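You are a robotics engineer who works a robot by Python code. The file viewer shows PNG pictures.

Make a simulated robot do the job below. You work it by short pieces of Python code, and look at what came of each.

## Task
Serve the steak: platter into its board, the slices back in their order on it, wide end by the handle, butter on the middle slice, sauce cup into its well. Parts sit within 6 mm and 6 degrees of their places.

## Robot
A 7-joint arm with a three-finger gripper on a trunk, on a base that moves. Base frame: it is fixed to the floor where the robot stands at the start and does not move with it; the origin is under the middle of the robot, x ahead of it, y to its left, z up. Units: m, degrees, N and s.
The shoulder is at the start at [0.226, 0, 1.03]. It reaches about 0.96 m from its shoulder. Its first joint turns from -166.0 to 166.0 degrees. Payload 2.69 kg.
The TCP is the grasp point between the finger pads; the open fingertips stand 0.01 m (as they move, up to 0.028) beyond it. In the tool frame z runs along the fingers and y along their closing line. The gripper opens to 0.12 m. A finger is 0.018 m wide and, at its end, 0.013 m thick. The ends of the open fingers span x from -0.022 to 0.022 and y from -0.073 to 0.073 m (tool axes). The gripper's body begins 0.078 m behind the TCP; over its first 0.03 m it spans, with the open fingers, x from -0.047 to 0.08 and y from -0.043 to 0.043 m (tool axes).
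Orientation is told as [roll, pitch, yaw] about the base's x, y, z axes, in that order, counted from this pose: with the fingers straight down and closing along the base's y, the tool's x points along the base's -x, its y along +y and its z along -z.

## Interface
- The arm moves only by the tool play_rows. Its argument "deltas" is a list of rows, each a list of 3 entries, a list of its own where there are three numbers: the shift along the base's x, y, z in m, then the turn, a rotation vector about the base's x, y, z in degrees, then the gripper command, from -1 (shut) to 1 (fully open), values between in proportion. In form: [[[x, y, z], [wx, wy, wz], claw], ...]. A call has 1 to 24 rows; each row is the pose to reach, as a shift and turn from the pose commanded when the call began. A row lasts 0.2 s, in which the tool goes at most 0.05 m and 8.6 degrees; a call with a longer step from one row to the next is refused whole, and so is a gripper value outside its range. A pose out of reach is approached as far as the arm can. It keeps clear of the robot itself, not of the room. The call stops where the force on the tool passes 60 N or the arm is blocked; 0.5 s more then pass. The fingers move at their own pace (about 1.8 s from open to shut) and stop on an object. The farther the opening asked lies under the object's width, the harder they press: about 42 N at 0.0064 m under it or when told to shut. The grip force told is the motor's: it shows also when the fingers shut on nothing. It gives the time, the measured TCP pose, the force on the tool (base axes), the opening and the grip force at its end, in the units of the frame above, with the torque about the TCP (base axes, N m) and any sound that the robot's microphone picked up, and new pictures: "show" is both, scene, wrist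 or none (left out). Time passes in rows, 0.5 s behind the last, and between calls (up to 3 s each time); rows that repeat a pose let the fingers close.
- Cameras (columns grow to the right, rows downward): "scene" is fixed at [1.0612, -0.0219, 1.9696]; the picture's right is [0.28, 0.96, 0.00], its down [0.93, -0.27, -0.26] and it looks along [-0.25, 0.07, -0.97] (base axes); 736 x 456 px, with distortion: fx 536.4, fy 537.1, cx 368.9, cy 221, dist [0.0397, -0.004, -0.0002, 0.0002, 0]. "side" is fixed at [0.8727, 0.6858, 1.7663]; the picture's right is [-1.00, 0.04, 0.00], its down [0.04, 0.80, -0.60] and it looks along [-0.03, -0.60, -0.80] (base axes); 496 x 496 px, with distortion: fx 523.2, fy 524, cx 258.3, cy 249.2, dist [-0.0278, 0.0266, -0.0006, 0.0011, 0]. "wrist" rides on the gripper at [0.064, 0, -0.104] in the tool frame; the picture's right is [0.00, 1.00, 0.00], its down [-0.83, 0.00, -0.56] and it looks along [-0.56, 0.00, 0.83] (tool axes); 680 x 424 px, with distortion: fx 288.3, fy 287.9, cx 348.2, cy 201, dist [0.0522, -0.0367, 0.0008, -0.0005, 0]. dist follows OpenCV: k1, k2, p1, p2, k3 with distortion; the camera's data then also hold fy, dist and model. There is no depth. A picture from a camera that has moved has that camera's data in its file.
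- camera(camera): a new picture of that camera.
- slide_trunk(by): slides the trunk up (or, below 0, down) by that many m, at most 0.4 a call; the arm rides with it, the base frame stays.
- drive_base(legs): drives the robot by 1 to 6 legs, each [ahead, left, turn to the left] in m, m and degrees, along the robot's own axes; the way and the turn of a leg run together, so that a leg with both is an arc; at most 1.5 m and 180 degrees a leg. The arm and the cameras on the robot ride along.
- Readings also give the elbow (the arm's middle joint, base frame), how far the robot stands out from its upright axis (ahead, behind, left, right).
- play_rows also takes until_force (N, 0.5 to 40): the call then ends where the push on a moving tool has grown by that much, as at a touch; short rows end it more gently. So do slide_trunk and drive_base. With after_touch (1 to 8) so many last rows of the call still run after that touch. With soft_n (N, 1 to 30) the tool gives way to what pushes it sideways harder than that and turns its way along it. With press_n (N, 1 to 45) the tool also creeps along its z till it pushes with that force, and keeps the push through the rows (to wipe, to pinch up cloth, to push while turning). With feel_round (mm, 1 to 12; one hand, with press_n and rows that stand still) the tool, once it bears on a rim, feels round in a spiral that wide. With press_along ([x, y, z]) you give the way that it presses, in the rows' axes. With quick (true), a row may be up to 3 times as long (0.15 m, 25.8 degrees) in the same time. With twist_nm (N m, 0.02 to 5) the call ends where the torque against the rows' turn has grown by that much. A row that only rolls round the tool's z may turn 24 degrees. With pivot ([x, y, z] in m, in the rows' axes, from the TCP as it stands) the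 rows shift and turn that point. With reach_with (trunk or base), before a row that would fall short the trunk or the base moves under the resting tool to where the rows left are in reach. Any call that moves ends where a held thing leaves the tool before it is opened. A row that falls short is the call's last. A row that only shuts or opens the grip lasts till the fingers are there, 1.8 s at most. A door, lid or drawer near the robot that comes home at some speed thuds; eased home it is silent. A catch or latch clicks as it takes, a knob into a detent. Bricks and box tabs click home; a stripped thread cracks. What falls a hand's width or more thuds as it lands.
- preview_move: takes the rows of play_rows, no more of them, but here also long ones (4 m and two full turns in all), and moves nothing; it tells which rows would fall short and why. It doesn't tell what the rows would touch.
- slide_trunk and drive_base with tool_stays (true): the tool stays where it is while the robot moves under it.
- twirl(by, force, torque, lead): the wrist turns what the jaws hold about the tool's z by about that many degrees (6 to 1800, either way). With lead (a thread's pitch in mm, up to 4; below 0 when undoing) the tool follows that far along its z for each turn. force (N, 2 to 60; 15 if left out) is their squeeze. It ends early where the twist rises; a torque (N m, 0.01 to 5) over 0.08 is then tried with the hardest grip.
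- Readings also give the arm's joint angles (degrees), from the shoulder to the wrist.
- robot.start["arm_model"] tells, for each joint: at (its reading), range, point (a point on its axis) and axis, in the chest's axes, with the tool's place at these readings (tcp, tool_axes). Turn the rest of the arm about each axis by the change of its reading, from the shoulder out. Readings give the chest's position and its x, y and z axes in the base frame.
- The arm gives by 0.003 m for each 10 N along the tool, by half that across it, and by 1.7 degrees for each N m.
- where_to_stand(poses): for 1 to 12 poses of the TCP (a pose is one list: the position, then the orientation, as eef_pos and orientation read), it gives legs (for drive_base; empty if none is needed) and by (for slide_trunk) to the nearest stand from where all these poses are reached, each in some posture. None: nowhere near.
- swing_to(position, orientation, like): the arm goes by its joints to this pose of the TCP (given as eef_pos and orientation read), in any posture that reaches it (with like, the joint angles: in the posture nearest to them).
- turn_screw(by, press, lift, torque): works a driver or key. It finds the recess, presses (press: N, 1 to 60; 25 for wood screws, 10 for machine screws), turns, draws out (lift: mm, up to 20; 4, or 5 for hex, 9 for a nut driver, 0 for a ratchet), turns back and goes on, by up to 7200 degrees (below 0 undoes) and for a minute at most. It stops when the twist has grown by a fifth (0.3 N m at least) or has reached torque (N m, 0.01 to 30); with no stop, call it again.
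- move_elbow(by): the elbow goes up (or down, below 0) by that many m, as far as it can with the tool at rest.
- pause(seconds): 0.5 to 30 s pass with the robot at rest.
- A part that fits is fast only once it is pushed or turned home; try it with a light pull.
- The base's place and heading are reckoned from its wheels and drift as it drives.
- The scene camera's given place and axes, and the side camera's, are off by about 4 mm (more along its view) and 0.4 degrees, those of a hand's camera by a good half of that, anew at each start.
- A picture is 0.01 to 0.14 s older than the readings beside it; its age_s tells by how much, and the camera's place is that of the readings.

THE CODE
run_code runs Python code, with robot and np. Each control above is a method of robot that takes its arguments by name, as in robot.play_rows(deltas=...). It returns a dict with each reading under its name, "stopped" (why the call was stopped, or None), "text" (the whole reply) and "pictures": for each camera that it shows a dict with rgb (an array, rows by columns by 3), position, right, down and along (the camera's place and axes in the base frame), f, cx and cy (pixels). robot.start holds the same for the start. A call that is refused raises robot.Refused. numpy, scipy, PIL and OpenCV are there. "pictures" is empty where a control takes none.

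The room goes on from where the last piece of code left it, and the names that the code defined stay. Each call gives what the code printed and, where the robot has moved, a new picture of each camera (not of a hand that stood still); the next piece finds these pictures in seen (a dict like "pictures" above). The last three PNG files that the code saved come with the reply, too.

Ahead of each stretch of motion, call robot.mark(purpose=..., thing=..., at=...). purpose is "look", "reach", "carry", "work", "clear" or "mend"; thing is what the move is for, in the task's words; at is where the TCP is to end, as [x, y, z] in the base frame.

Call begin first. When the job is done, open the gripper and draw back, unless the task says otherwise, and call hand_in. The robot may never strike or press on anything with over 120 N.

Request:
begin()

```text
The code runs in /workdir/runs/start0.
clock: 0.0
eef_pos: [0.416, -0.2514, 1.0815]
orientation: [0.0, -0.1, 0.0]
force: [0.4, -0.5, 0.3]
ft_torque: [-0.02, 0.0, -0.01]
grip_width: 0.1201
grasp_force: 0.1
joint angles: [-11.5, 107.6, 50.9, 119.1, -126.9, -112.3, -121.4]
elbow: [0.5593, 0.0399, 1.1578]
trunk travel left (down, up): [-0.607, 0.006]
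robot x, y, heading: [0.0006, 0.0034, 0.2]
stands out: [0.637, 0.306, 0.306, 0.334]
chest position: [0.1262, 0.0005, 1.0296]
chest axes: [[1.0, 0.0, 0.0], [0.0, 1.0, 0.0], [0.0, 0.0, 1.0]]
at 0 s; pictures: scene, wrist, side
```

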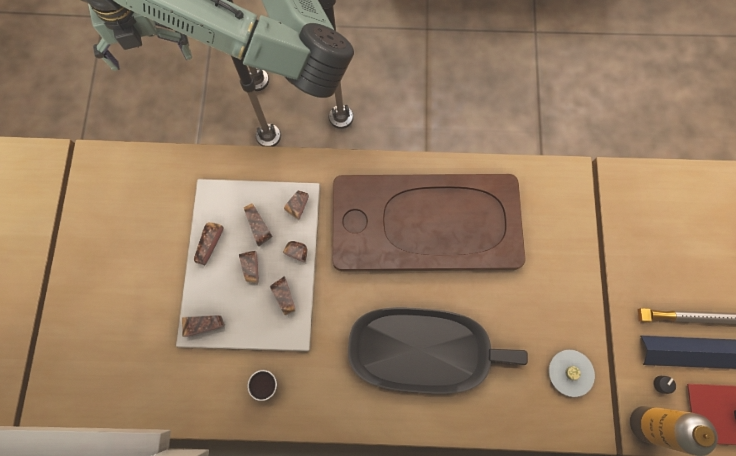

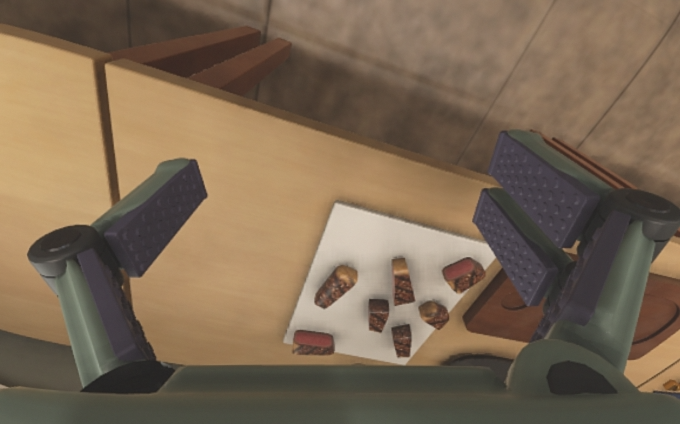

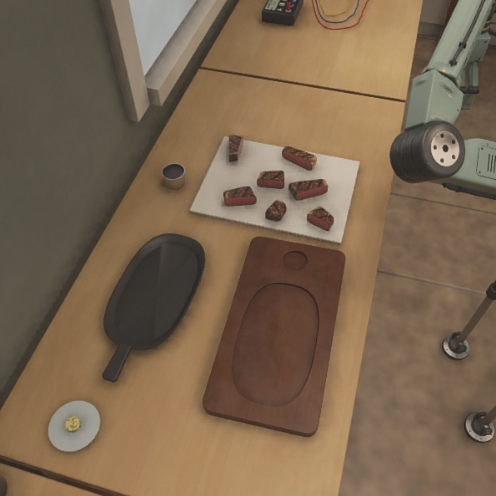

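```python
import cv2, json
from PIL import Image
print(robot.start.keys())
for k,v in robot.start.items():
    if k not in('pictures',): print(k, v if k!='text' else '')
for n,p in robot.start['pictures'].items():
    print(n,{k:(v if k!='rgb' else v.shape) for k,v in p.items()})
P0=robot.start['pictures']
def crop(img,x0,y0,x1,y1,s,name):
    c=img[y0:y1,x0:x1]
    c=cv2.resize(c,None,fx=s,fy=s,interpolation=cv2.INTER_CUBIC)
    Image.fromarray(c).save(name)
crop(P0['scene']['rgb'],165,165,335,415,5,'a.png')
crop(P0['side']['rgb'],150,120,370,260,6,'b.png')
crop(P0['wrist']['rgb'],270,190,510,380,5,'c.png')
```

```text
dict_keys(['stopped', 'text', 'clock', 'eef_pos', 'orientation', 'force', 'ft_torque', 'grip_width', 'grasp_force', 'joint angles', 'elbow', 'trunk travel left (down, up)', 'robot x, y, heading', 'stands out', 'chest position', 'chest axes', 'pictures', 'arm_model'])
stopped None
text 
clock 0.0
eef_pos [0.416, -0.2514, 1.0815]
orientation [0.0, -0.1, 0.0]
force [0.4, -0.5, 0.3]
ft_torque [-0.02, 0.0, -0.01]
grip_width 0.1201
grasp_force 0.1
joint angles [-11.5, 107.6, 50.9, 119.1, -126.9, -112.3, -121.4]
elbow [0.5593, 0.0399, 1.1578]
trunk travel left (down, up) [-0.607, 0.006]
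robot x, y, heading [0.0006, 0.0034, 0.2]
stands out [0.637, 0.306, 0.306, 0.334]
chest position [0.1262, 0.0005, 1.0296]
chest axes [[1.0, 0.0, 0.0], [0.0, 1.0, 0.0], [0.0, 0.0, 1.0]]
arm_model {'at': [-11.46, 107.55, 50.9, 119.06, -126.9, -112.27, -121.39], 'range': [[-164.0, 164.0], [-66.0, 124.0], [-147.0, 147.0], [2.0, 147.0], [-164.0, 164.0], [-115.0, 115.0], [-172.0, 172.0]], 'point': [[0.1, 0.0, 0.1], [0.1, 0.0, 0.0], [0.2009, 0.0204, 0.0326], [0.4353, 0.04, 0.1298], [0.408, -0.0588, 0.1931], [0.29, -0.2522, 0.2859], [0.29, -0.2522, 0.2159]], 'axis': [[0.0, 0.0, -1.0], [0.1986, -0.9801, 0.0], [0.9344, 0.1894, 0.3016], [0.3547, -0.5716, -0.7399], [-0.4821, -0.7899, 0.3791], [-0.8536, 0.5209, -0.0001], [0.0, -0.0002, -1.0]], 'slides': [False, False, False, False, False, False, False], 'tcp': [0.29, -0.2522, 0.0505], 'tool_axes': [[-1.0, 0.0, 0.0], [0.0, 1.0, -0.0002], [0.0, -0.0002, -1.0]]}
scene {'position': array([ 1.0612, -0.0219,  1.9696]), 'right': array([0.2778, 0.9606, 0.    ]), 'down': array([ 0.9277, -0.2683, -0.2595]), 'along': array([-0.2493,  0.0721, -0.9658]), 'f': 536.4, 'cx': 368.9, 'cy': 221.0, 'fy': 537.1, 'dist': array([ 0.0397, -0.004 , -0.0002,  0.0002,  0.    ]), 'model': 'radial', 'age_s': 0.095, 'rgb': (456, 736, 3)}
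wrist {'position': array([ 0.3523, -0.252 ,  1.185 ]), 'right': array([-4.2e-03,  1.0e+00, -6.0e-04]), 'down': array([0.8321, 0.0038, 0.5546]), 'along': array([ 0.5546,  0.0018, -0.8321]), 'f': 288.3, 'cx': 348.2, 'cy': 201.0, 'fy': 287.9, 'dist': array([ 0.0522, -0.0367,  0.0008, -0.0005,  0.    ]), 'model': 'radial', 'age_s': 0.086, 'rgb': (424, 680, 3)}
side {'position': array([0.8727, 0.6858, 1.7663]), 'right': array([-0.999 ,  0.0438,  0.    ]), 'down': array([ 0.035 ,  0.7982, -0.6014]), 'along': array([-0.0264, -0.6008, -0.799 ]), 'f': 523.2, 'cx': 258.3, 'cy': 249.2, 'fy': 524.0, 'dist': array([-0.0278,  0.0266, -0.0006,  0.0011,  0.    ]), 'model': 'radial', 'age_s': 0.112, 'rgb': (496, 496, 3)}
at 0 s; pictures: a.png, b.png, c.png
```

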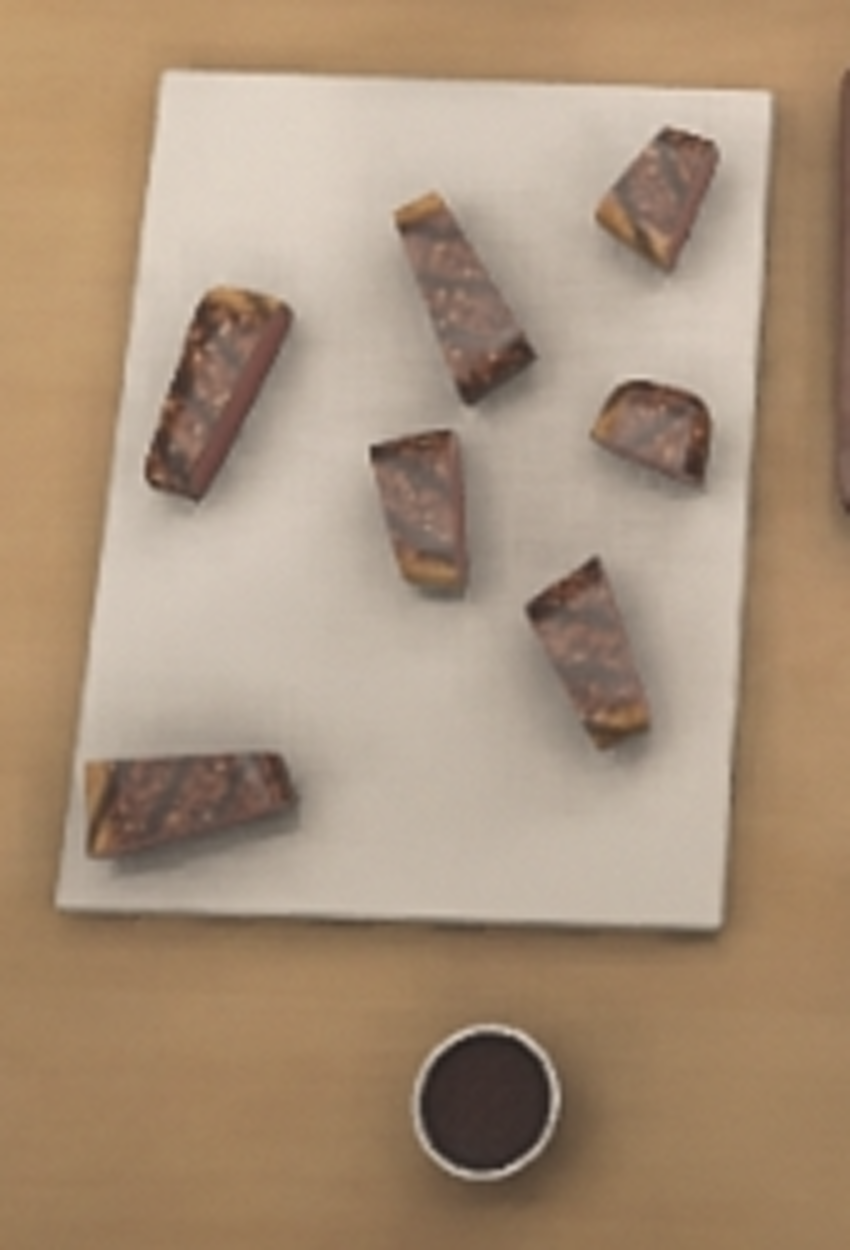

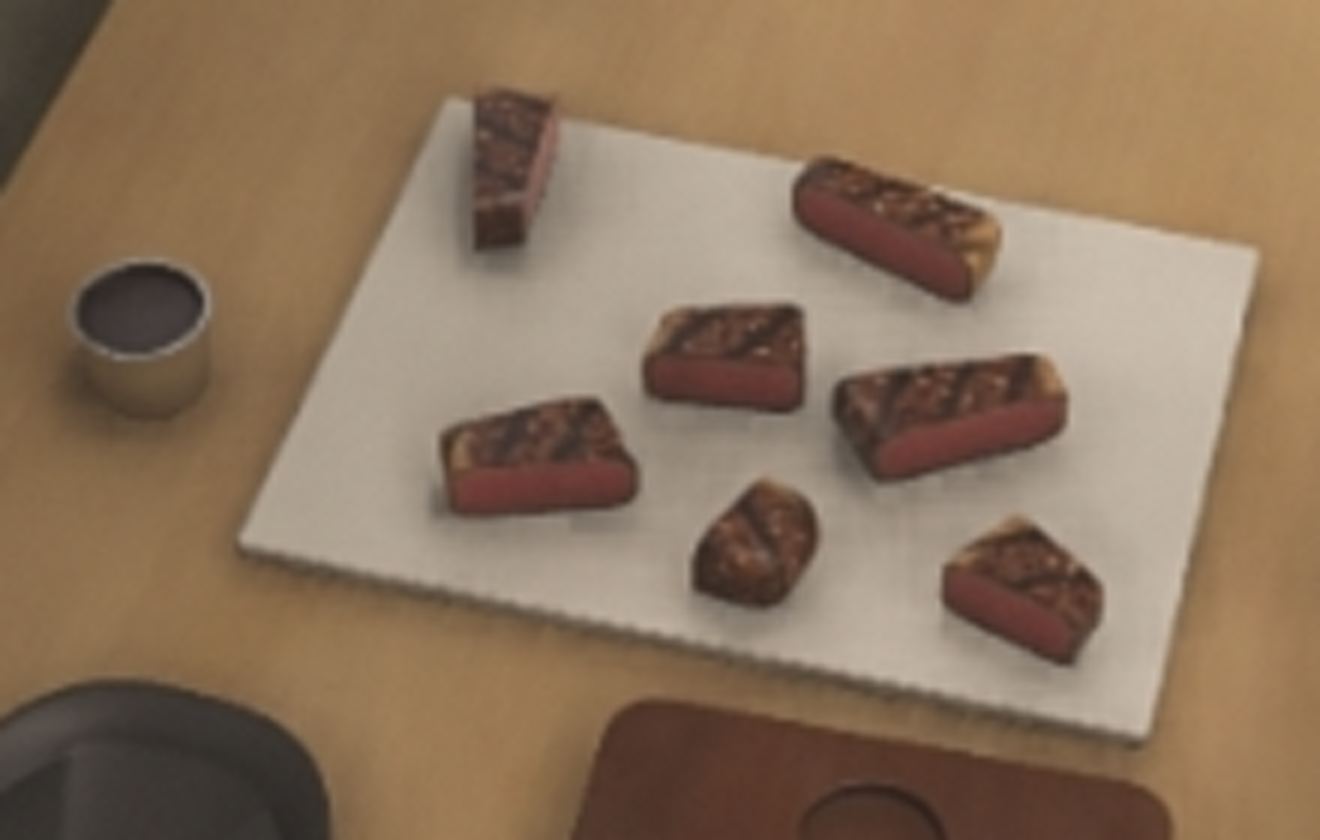

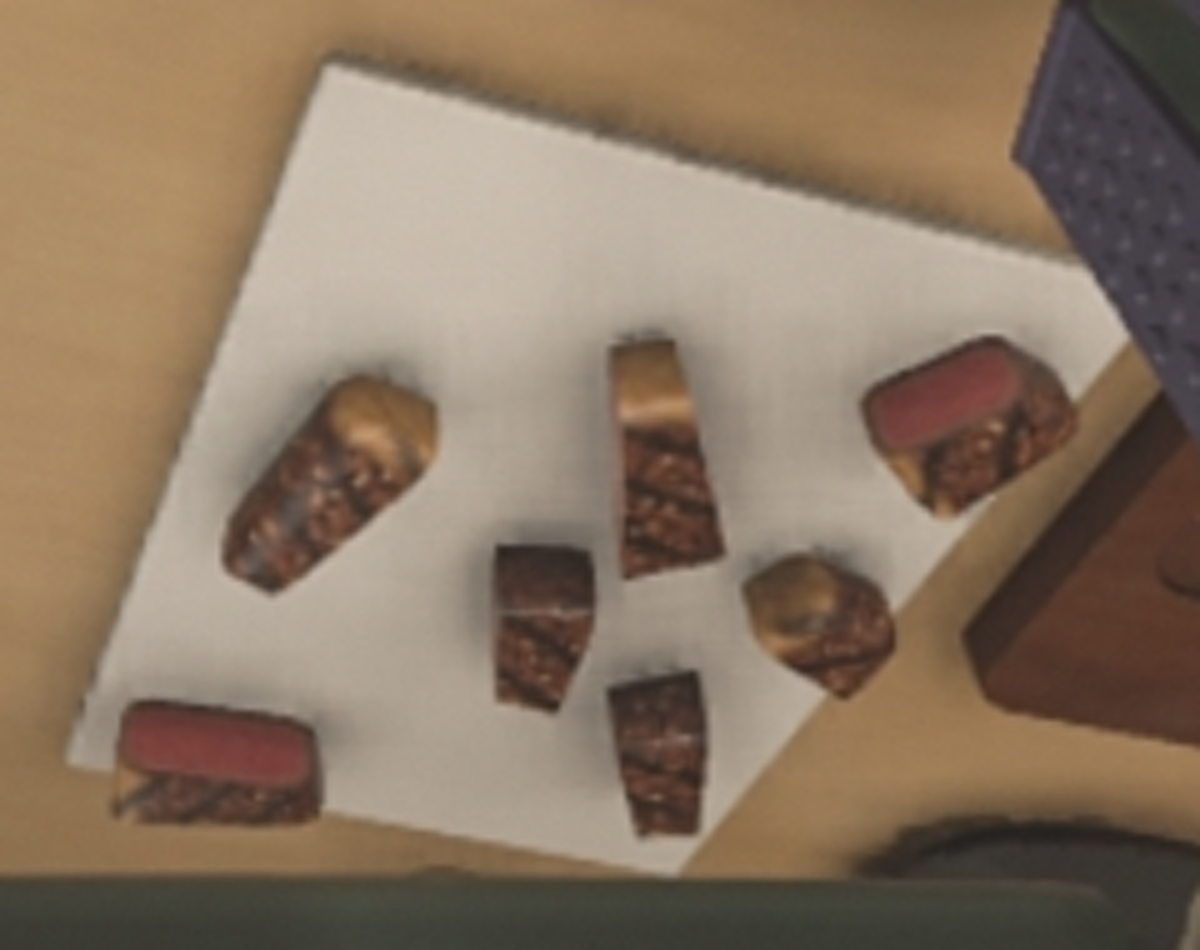

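```python
def grab(cam,n=8):
    ims=[];p=None
    for i in range(n):
        r=robot.camera(camera=cam)
        p=r['pictures'][cam]
        ims.append(p['rgb'].astype(np.float32))
    q=dict(p); q['rgb']=np.clip(np.mean(ims,0)+0.5,0,255).astype(np.uint8); q['f32']=np.mean(ims,0)
    q['sd']=float(np.std(ims,0).mean())
    return q
A={c:grab(c) for c in ['scene','side','wrist']}
print([A[c]['sd'] for c in A])
crop(A['scene']['rgb'],320,160,610,410,5,'a.png')
crop(A['side']['rgb'],30,220,360,470,4,'b.png')
```

```text
[0.7203571796417236, 0.6911476254463196, 2.961392402648926]
at 0 s; pictures: a.png, b.png
```

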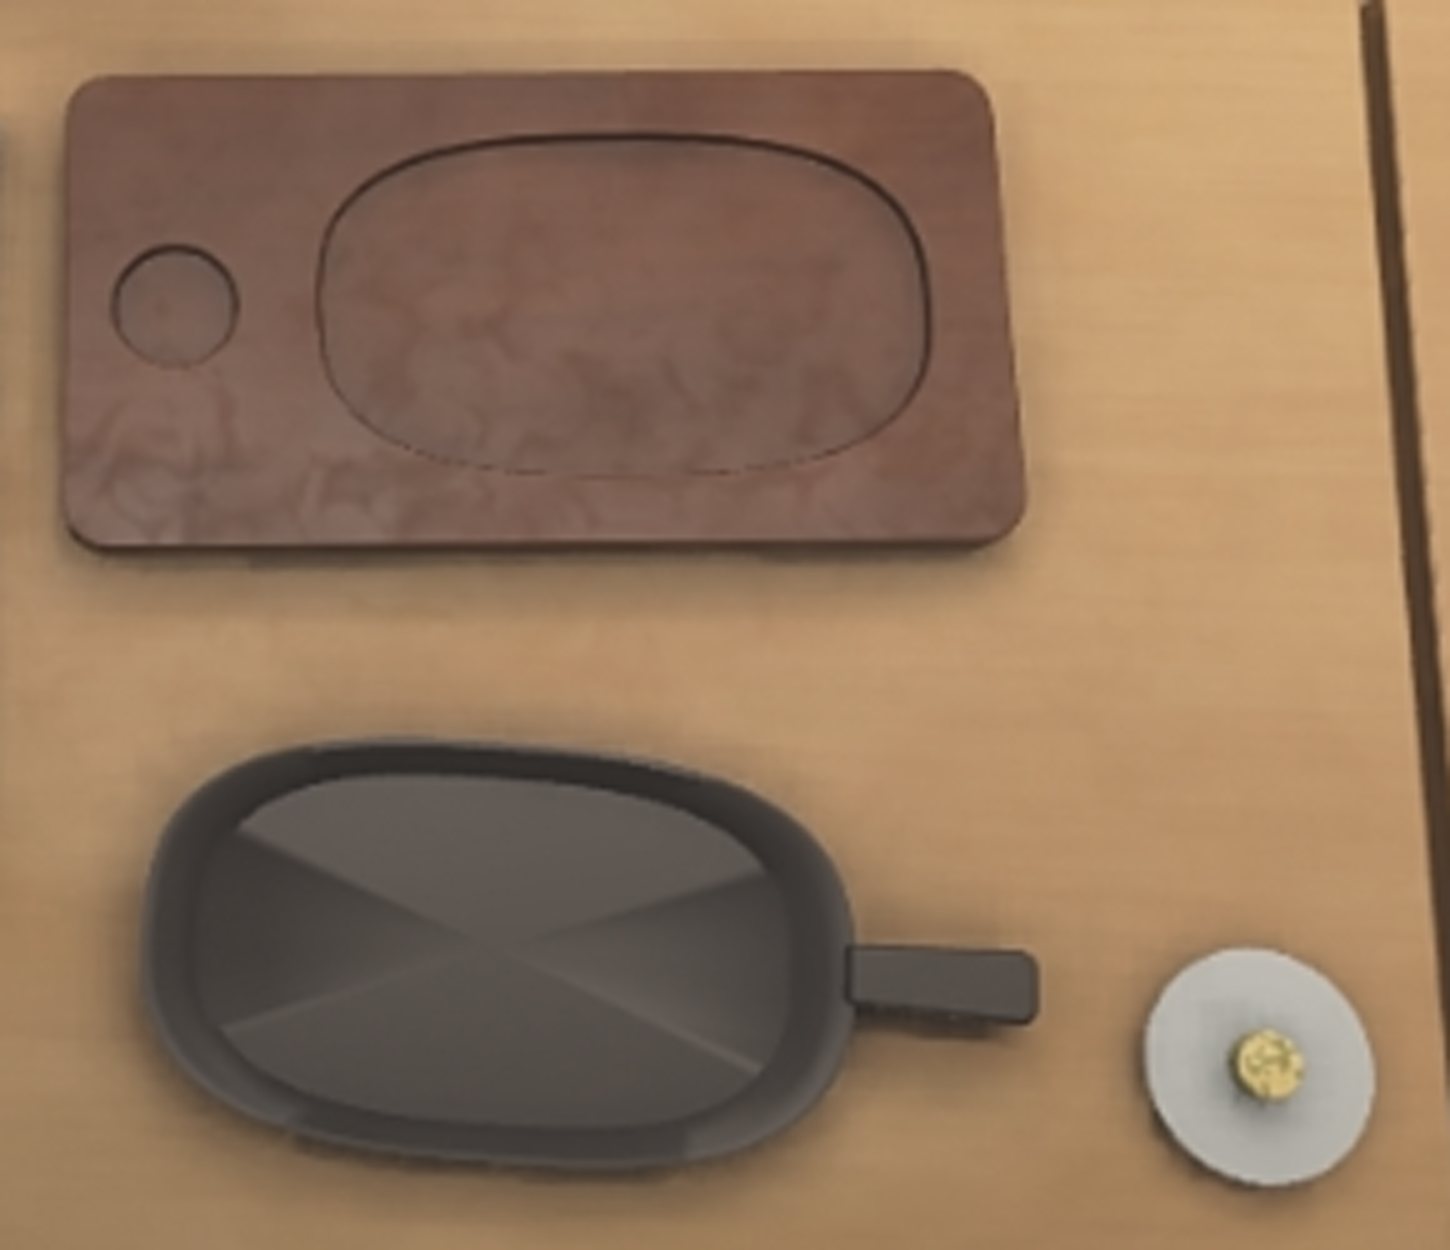

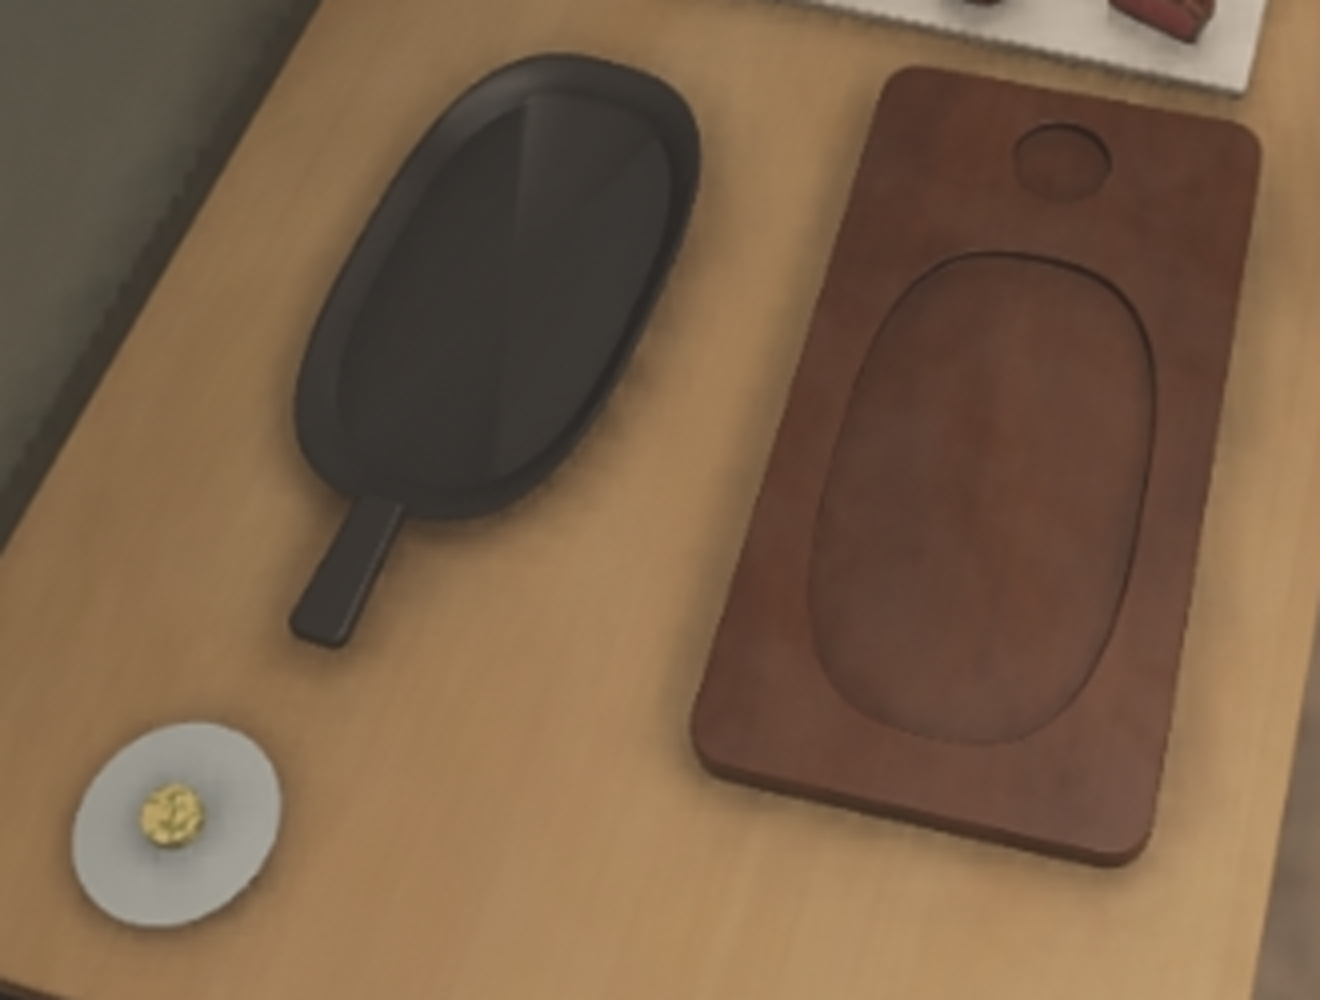

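```python
def Kof(p): return np.array([[p['f'],0,p['cx']],[0,p['fy'],p['cy']],[0,0,1.]])
def Rof(p):
    R=np.array([p['right'],p['down'],p['along']],float)
    u,s,vt=np.linalg.svd(R); return u@vt
def rays(p,uv):
    uv=np.array(uv,float).reshape(-1,1,2)
    n=cv2.undistortPoints(uv,Kof(p),np.array(p['dist'],float)).reshape(-1,2)
    d=np.c_[n,np.ones(len(n))]@Rof(p)
    return d/np.linalg.norm(d,axis=1,keepdims=True)
def onz(p,uv,z):
    d=rays(p,uv); o=np.array(p['position'],float)
    t=(z-o[2])/d[:,2]
    return (o+d*t[:,None]).squeeze()
def proj(p,X):
    X=np.array(X,float).reshape(-1,3)
    c=(X-np.array(p['position'],float))@Rof(p).T
    uv,_=cv2.projectPoints(c,np.zeros(3),np.zeros(3),Kof(p),np.array(p['dist'],float))
    return uv.reshape(-1,2).squeeze()
def tri(obs):
    M=np.zeros((3,3));b=np.zeros(3)
    for p,uv in obs:
        d=rays(p,uv)[0];o=np.array(p['position'],float)
        Q=np.eye(3)-np.outer(d,d);M+=Q;b+=Q@o
    X=np.linalg.solve(M,b)
    return X,[np.round(proj(p,X)-np.array(uv),1) for p,uv in obs]
def un(u,v,x0,y0,s): return (x0+(u+.5)/s-.5,y0+(v+.5)/s-.5)
np.set_printoptions(precision=4,suppress=True,linewidth=160)
S,D,W=A['scene'],A['side'],A['wrist']
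sc=lambda u,v:un(u,v,165,165,5); sd=lambda u,v:un(u,v,150,120,6); wr=lambda u,v:un(u,v,270,190,5)
pts={'c_nearR':[(S,sc(163,70)),(D,sd(1260,250)),(W,wr(326,64))],
'c_nearL':[(S,sc(773,92)),(D,sd(1145,738))],
'c_farR':[(S,sc(56,907)),(D,sd(447,96)),(W,wr(66,765))],
'c_farL':[(S,sc(722,927)),(D,sd(237,543)),(W,wr(678,877))],
'cup':[(S,sc(487,1102)),(D,sd(140,309))],
'butter':[(S,un(1270,1064,320,160,5)),(D,un(172,812,30,220,4))],
'saucer':[(S,un(1259,1066,320,160,5)),(D,un(177,824,30,220,4))],
'well':[(S,un(175,305,320,160,5)),(D,un(1062,162,30,220,4))],
'hend':[(S,un(1036,988,320,160,5)),(D,un(317,635,30,220,4))],
'hroot':[(S,un(850,973,320,160,5)),(D,un(381,501,30,220,4))],
}
for k,o in pts.items(): print(k,*tri(o))
```

```text
c_nearR [ 0.5761 -0.2711  0.8503] [array([1.5, 0.2]), array([-0.1, -1. ]), array([-0.8, -1. ])]
c_nearL [ 0.6574 -0.0192  0.8431] [array([0.2, 0.5]), array([ 0.5, -0.2])]
c_farR [ 0.9161 -0.3821  0.8521] [array([1.6, 0.1]), array([-0.1, -1.3]), array([-0.2, -1.1])]
c_farL [ 0.9987 -0.1264  0.8525] [array([ 1.6, -0.2]), array([-0.3, -1.6]), array([-0.4, -1.2])]
cup [ 1.0383 -0.2319  0.8714] [array([0.2, 0.3]), array([ 0.3, -0.1])]
butter [1.1851 0.3657 0.8536] [array([0.1, 0.1]), array([ 0.1, -0. ])]
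saucer [1.1865 0.3662 0.8396] [array([0.2, 0.2]), array([ 0.3, -0.1])]
well [0.7643 0.0321 0.8537] [array([0.1, 0.2]), array([ 0.2, -0.1])]
hend [1.1319 0.2865 0.8553] [array([-0.2, -0.3]), array([-0.3,  0.1])]
hroot [1.108  0.218  0.8538] [array([0.4, 0.6]), array([ 0.7, -0.2])]
at 0 s; pictures: none, as the robot has not moved
```

```python
def ortho(p,c,yaw,w,h,z,res=0.0004,img=None):
    # picture: right = axis at yaw+90deg, down = axis at yaw ; centre c
    a=np.radians(yaw); ed=np.array([np.cos(a),np.sin(a)]); er=np.array([-np.sin(a),np.cos(a)])
    nw,nh=int(w/res),int(h/res)
    U,V=np.meshgrid((np.arange(nw)-nw/2+.5)*res,(np.arange(nh)-nh/2+.5)*res)
    XY=np.array(c[:2])+U[...,None]*er+V[...,None]*ed
    X=np.c_[XY.reshape(-1,2),np.full(nw*nh,z)]
    cc=(X-np.array(p['position'],float))@Rof(p).T
    x=cc[:,0]/cc[:,2];y=cc[:,1]/cc[:,2];r2=x*x+y*y
    k1,k2,p1,p2,k3=p['dist']
    f=1+k1*r2+k2*r2*r2+k3*r2**3
    u=(x*f+2*p1*x*y+p2*(r2+2*x*x))*p['f']+p['cx']; v=(y*f+p1*(r2+2*y*y)+2*p2*x*y)*p['fy']+p['cy']
    bad=(cc[:,2]<0.01)|(r2>2.3); u[bad]=-100
    im=cv2.remap(p['rgb'] if img is None else img,u.reshape(nh,nw).astype(np.float32),v.reshape(nh,nw).astype(np.float32),cv2.INTER_CUBIC)
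    def back(px,py): return np.array(c[:2])+(px-nw/2+.5)*res*er+(py-nh/2+.5)*res*ed
    def fwd(P):
        P=np.array(P,float)[...,:2]-np.array(c[:2]); return np.stack([P@er/res+nw/2-.5,P@ed/res+nh/2-.5],-1)
    return im,back,fwd
def gam(im,g=0.7): return (255*(im/255.)**g).astype(np.uint8)
im,bk,fw=ortho(S,[0.787,-0.2],-17.9,0.32,0.40,0.868,0.0003)
Image.fromarray(gam(im,.85)).save('a.png')
im2,_,_=ortho(D,[0.787,-0.2],-17.9,0.32,0.40,0.868,0.0003)
Image.fromarray(gam(im2,.85)).save('b.png')
im3,_,_=ortho(W,[0.787,-0.2],-17.9,0.32,0.40,0.873,0.0003)
Image.fromarray(gam(im3,.85)).save('c.png')
```

```text
at 0 s; pictures: a.png, b.png, c.png
```

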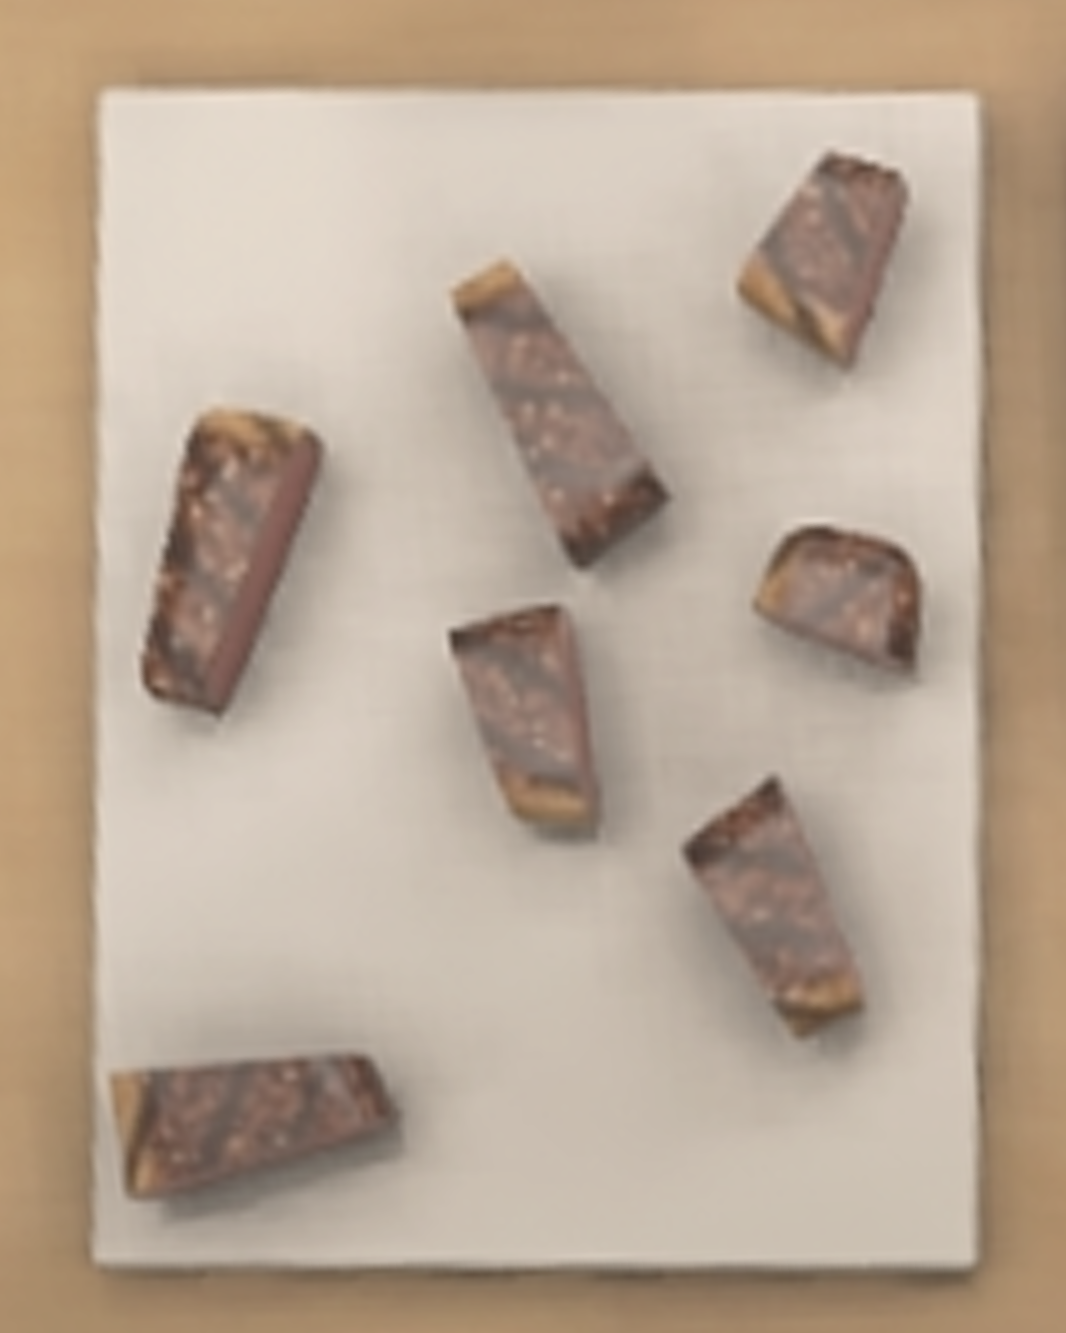

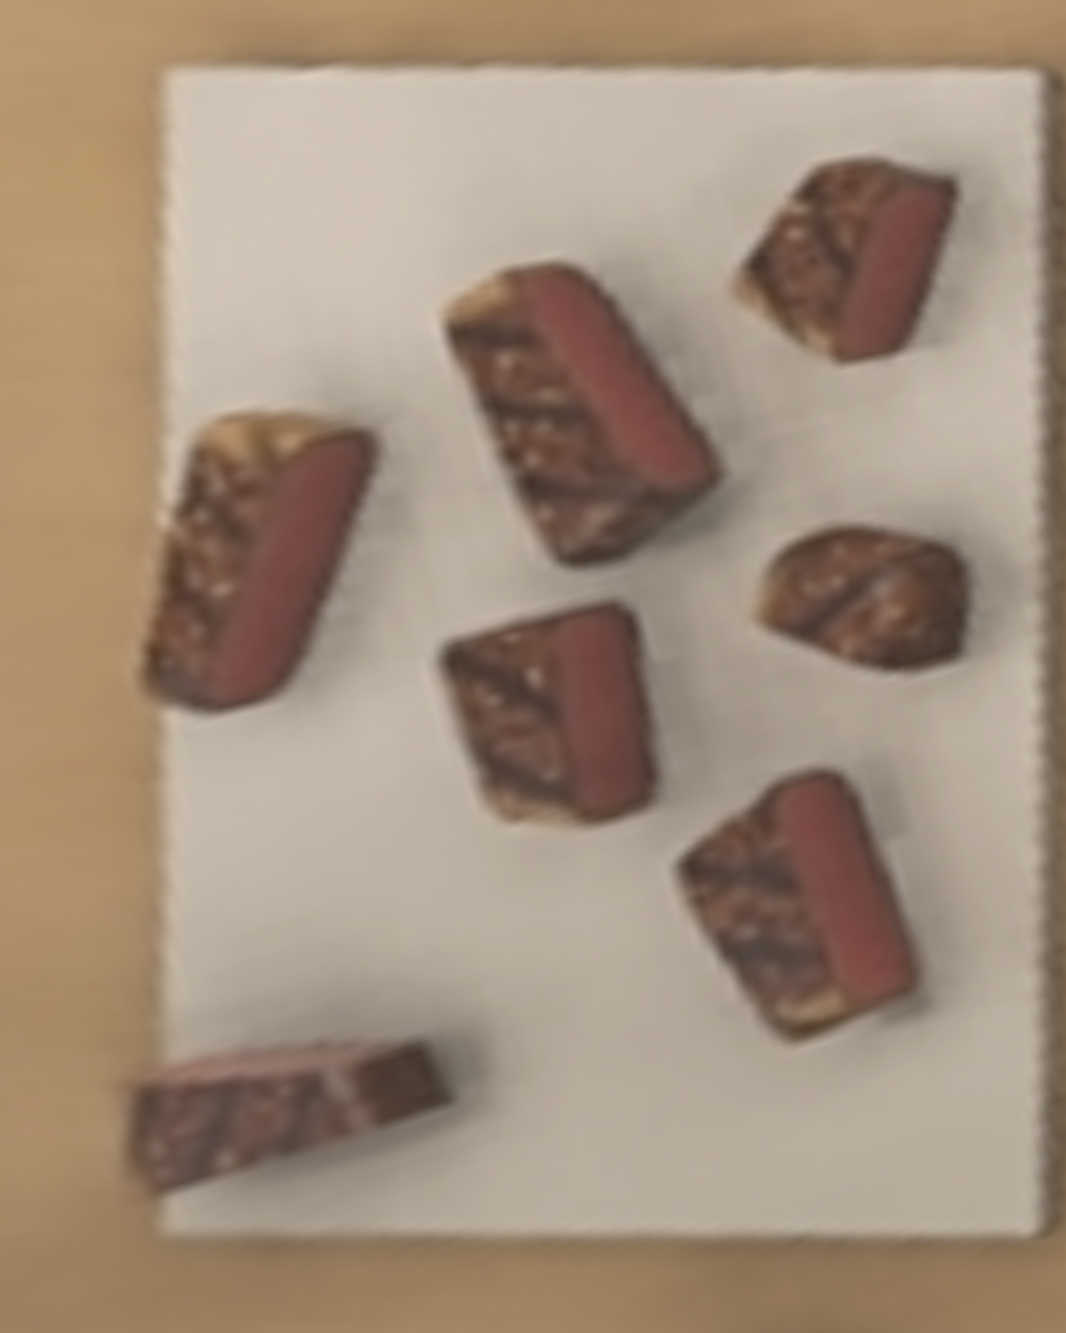

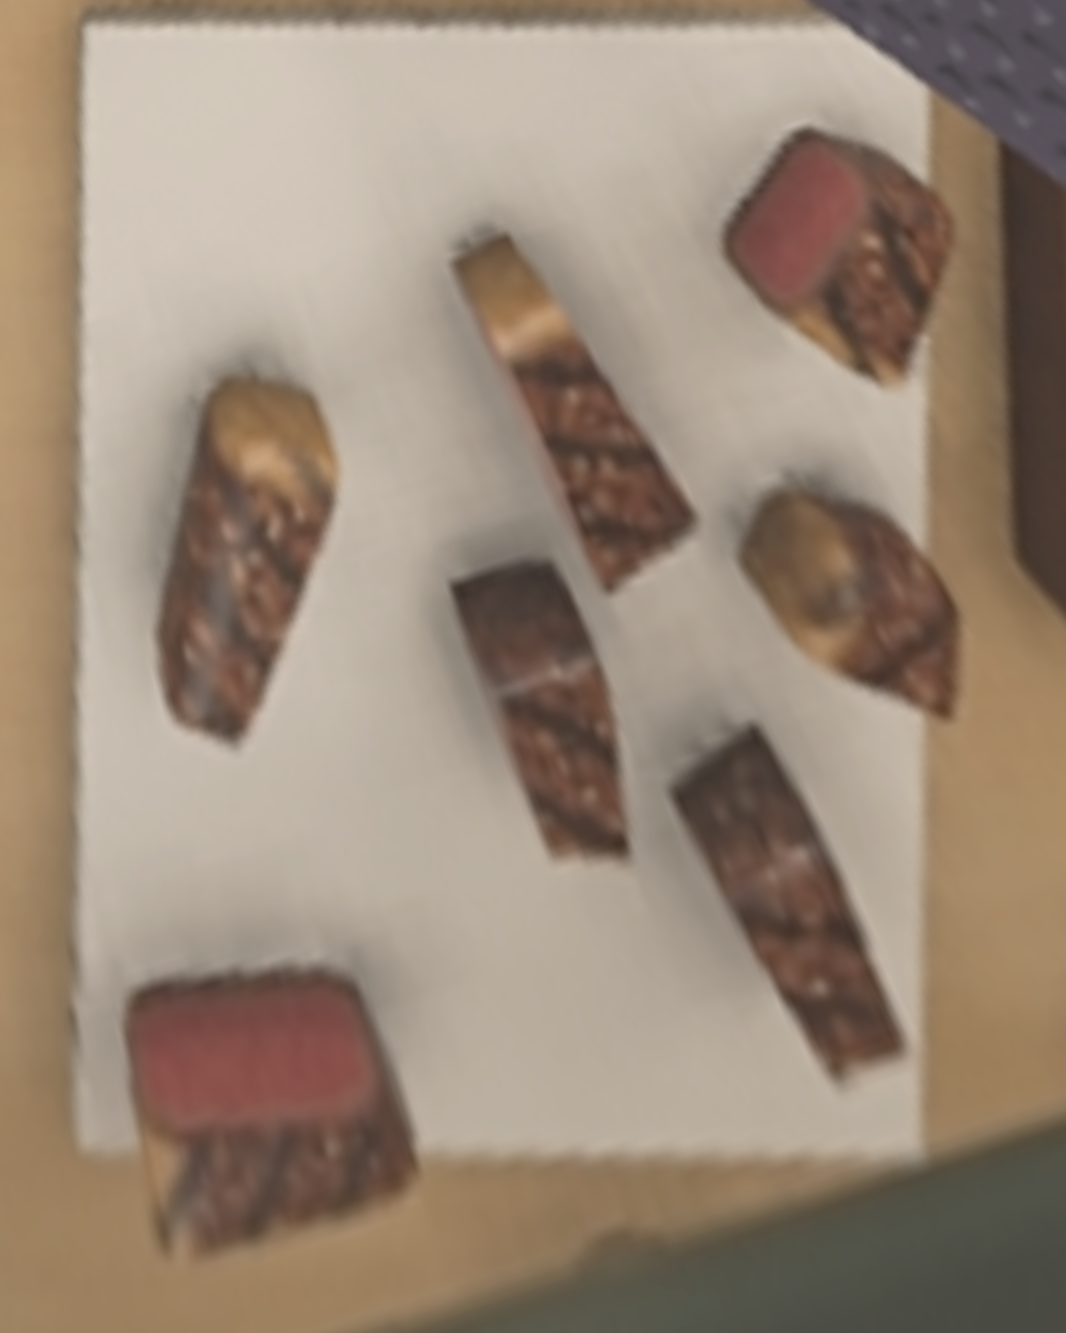

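```python
im,bk,fw=ortho(S,[0.96,0.15],-17.9,0.62,0.58,0.854,0.0005)
Image.fromarray(gam(im,.75)).save('a.png')
im2,_,_=ortho(D,[0.96,0.15],-17.9,0.62,0.58,0.854,0.0005)
Image.fromarray(gam(im2,.6)).save('b.png')
crop(gam(W['rgb'],.7),0,0,680,424,2,'c.png')
```

```text
at 0 s; pictures: a.png, b.png, c.png
```

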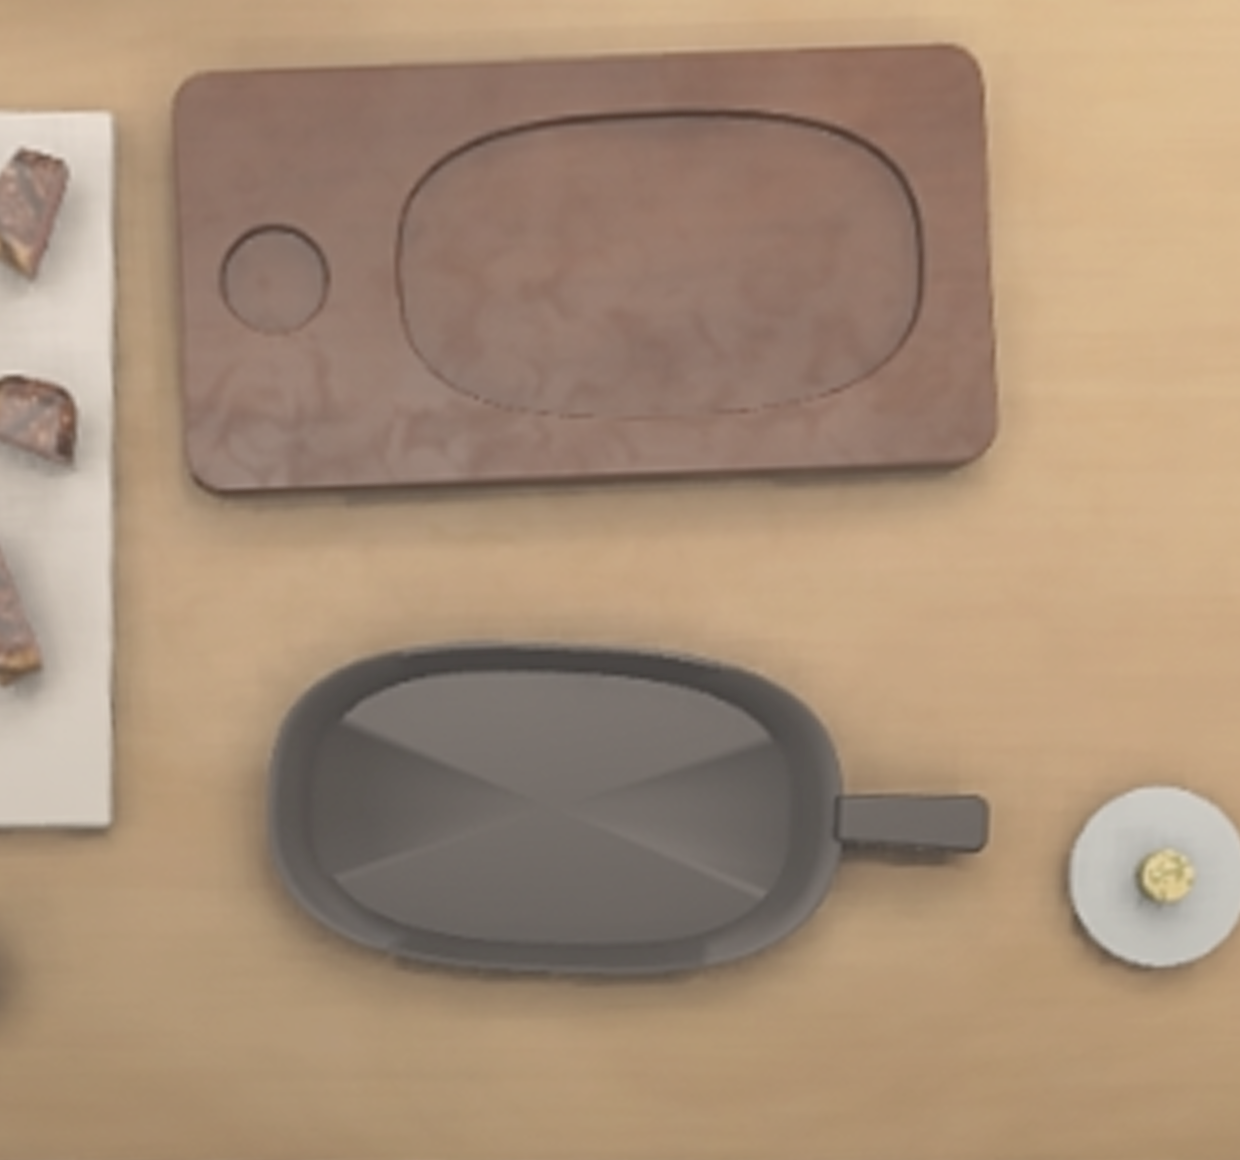

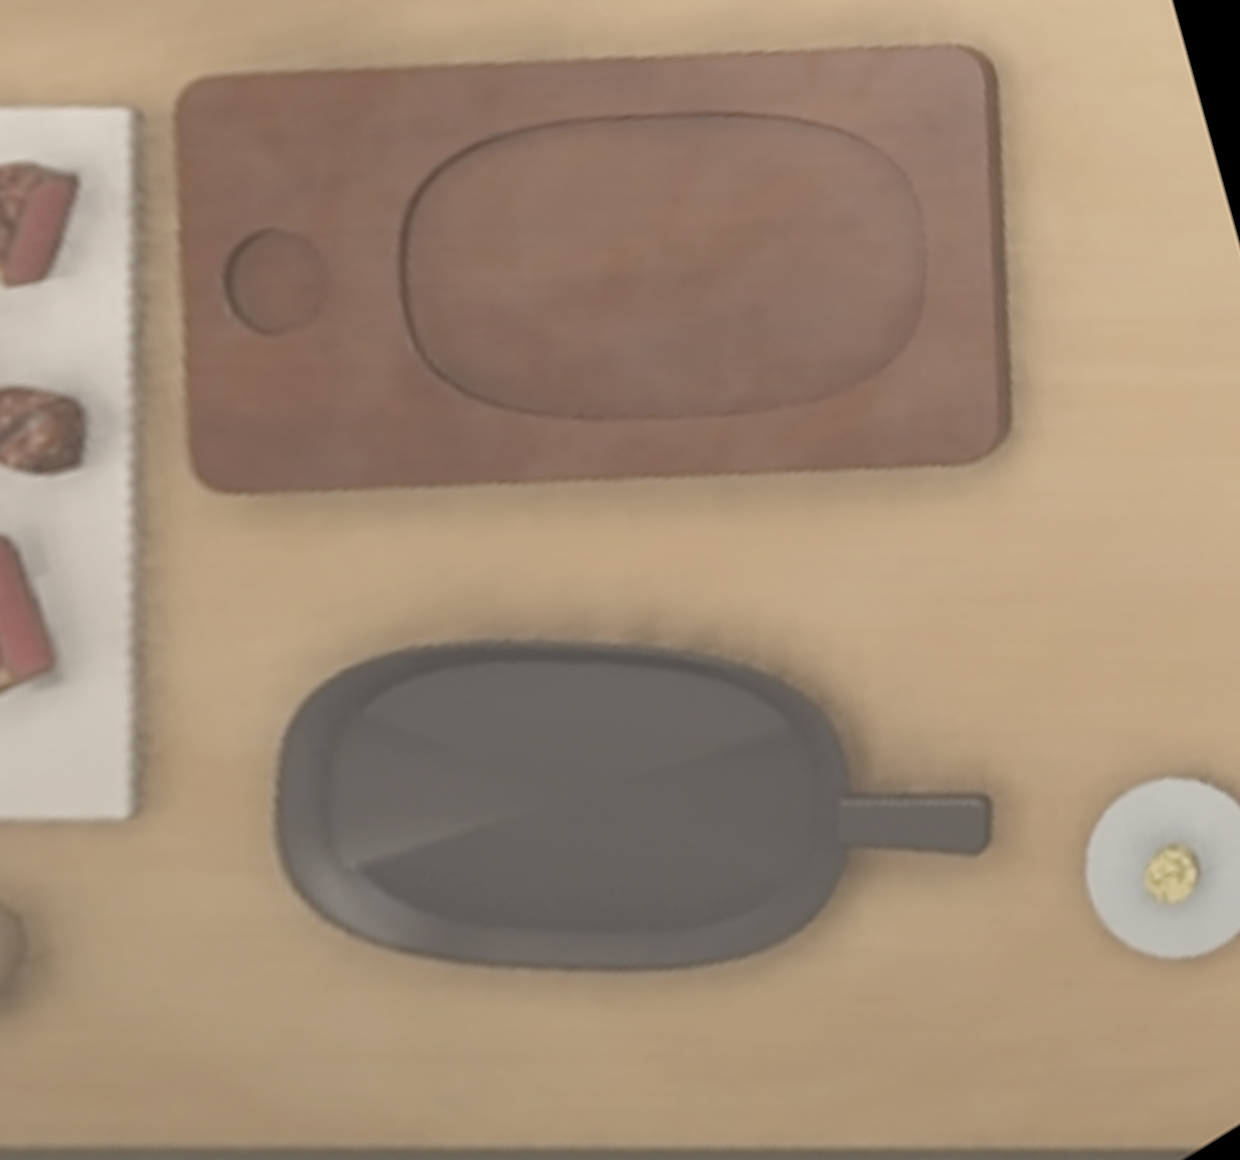

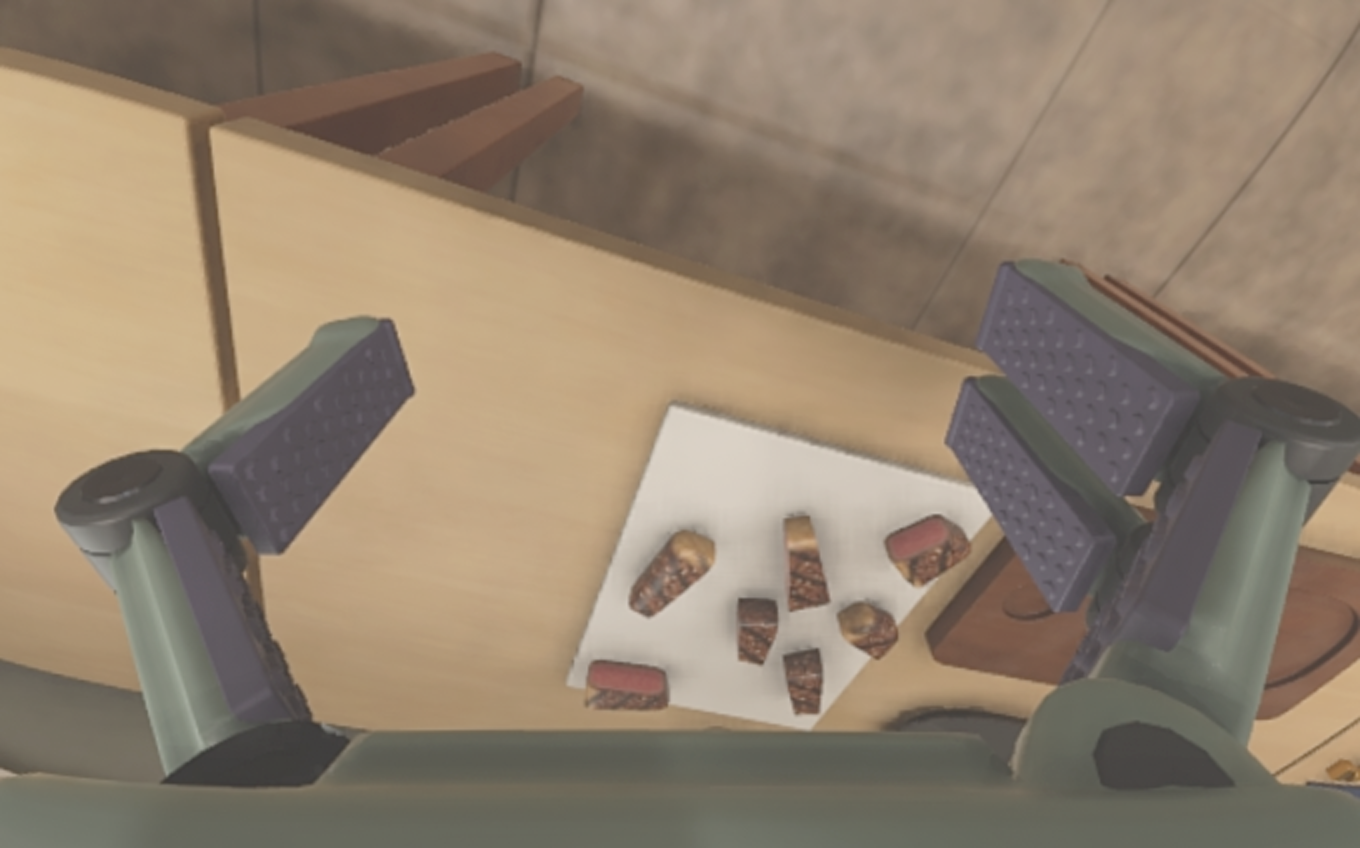

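```python
an=np.radians(-17.9); nn=np.array([np.cos(an),np.sin(an)]); tt=np.array([-np.sin(an),np.cos(an)])
for uv in [(75,140),(300,147),(592,157),(20,428),(610,452)]:
    X=onz(S,uv,0.84); print(uv,X,'n',X[:2]@nn,'t',X[:2]@tt)
im,bk,fw=ortho(S,[0.787,-0.2],-17.9,0.32,0.40,0.868,0.0003)
SL={'A':(225,560),'B':(555,405),'C':(250,1120),'D':(778,915),'E':(530,720),'F':(828,250),'G':(838,600)}
SLp={k:bk(*v) for k,v in SL.items()}
for k,v in SLp.items(): print(k,v,v@nn,v@tt)
im,bk2,fw2=ortho(S,[0.96,0.15],-17.9,0.62,0.58,0.854,0.0005)
for k,v in {'recess':(660,263),'well':(274,279),'platter':(555,806),'handle':(900,823)}.items():
    X=bk2(*v);print(k,X,X@nn,X@tt)
poses=[[1.115,0.24,0.88,0,0,-109],[1.185,0.366,0.88,0,0,-20],[1.185,0.366,0.96,0,0,-20],[1.038,-0.232,0.88,0,0,-20],[1.038,-0.232,0.98,0,0,-20],[*SLp['C'],0.88,0,0,-8],[*SLp['A'],0.88,0,0,56],[*SLp['F'],0.88,0,0,-133],[0.82,0.21,0.88,0,0,74],[0.82,0.21,0.98,0,0,-106],[0.764,0.032,0.9,0,0,-20],[0.87,0.39,0.9,0,0,-106]]
r=robot.where_to_stand(poses=poses);print(r)
```

```text
(75, 140) [ 0.4058 -0.5192  0.84  ] n 0.5457000993753341 t -0.36931952478554064
(300, 147) [ 0.5601 -0.0392  0.84  ] n 0.5450447394094754 t 0.1348811611350407
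(592, 157) [0.7661 0.5826 0.84  ] n 0.5499242599858718 t 0.78986627267281
(20, 428) [ 0.9806 -0.7035  0.84  ] n 1.1493765419651498 t -0.3680097446066107
(610, 452) [1.3418 0.3812 0.84  ] n 1.1596598815570651 t 0.7751664222529636
A [ 0.7284 -0.278 ] 0.7785761194130792 -0.04067922256743953
B [ 0.7146 -0.1695] 0.7320761194130794 0.05832077743256048
C [ 0.8906 -0.3225] 0.9465761194130793 -0.03317922256743949
D [ 0.8807 -0.1529] 0.8850761194130793 0.12522077743256052
E [ 0.8022 -0.2057] 0.8265761194130793 0.0508207774325605
F [ 0.6955 -0.0773] 0.6855761194130794 0.1402207774325605
G [ 0.7963 -0.1067] 0.7905761194130793 0.1432207774325605
recess [0.8156 0.2179] 0.7091771350542895 0.4580515136697305
well [0.7639 0.0318] 0.7171771350542895 0.26505151366973045
platter [1.0579 0.0845] 0.9806771350542894 0.40555151366973047
handle [1.119 0.246] 0.9891771350542895 0.5780515136697305
{'stopped': None, 'text': 'legs: [[0.375, 0.15, 0.0]]\nby: -0.1', 'legs': [[0.375, 0.15, 0.0]], 'by': -0.1, 'pictures': {}}
at 0 s; pictures: scene, wrist, side
```

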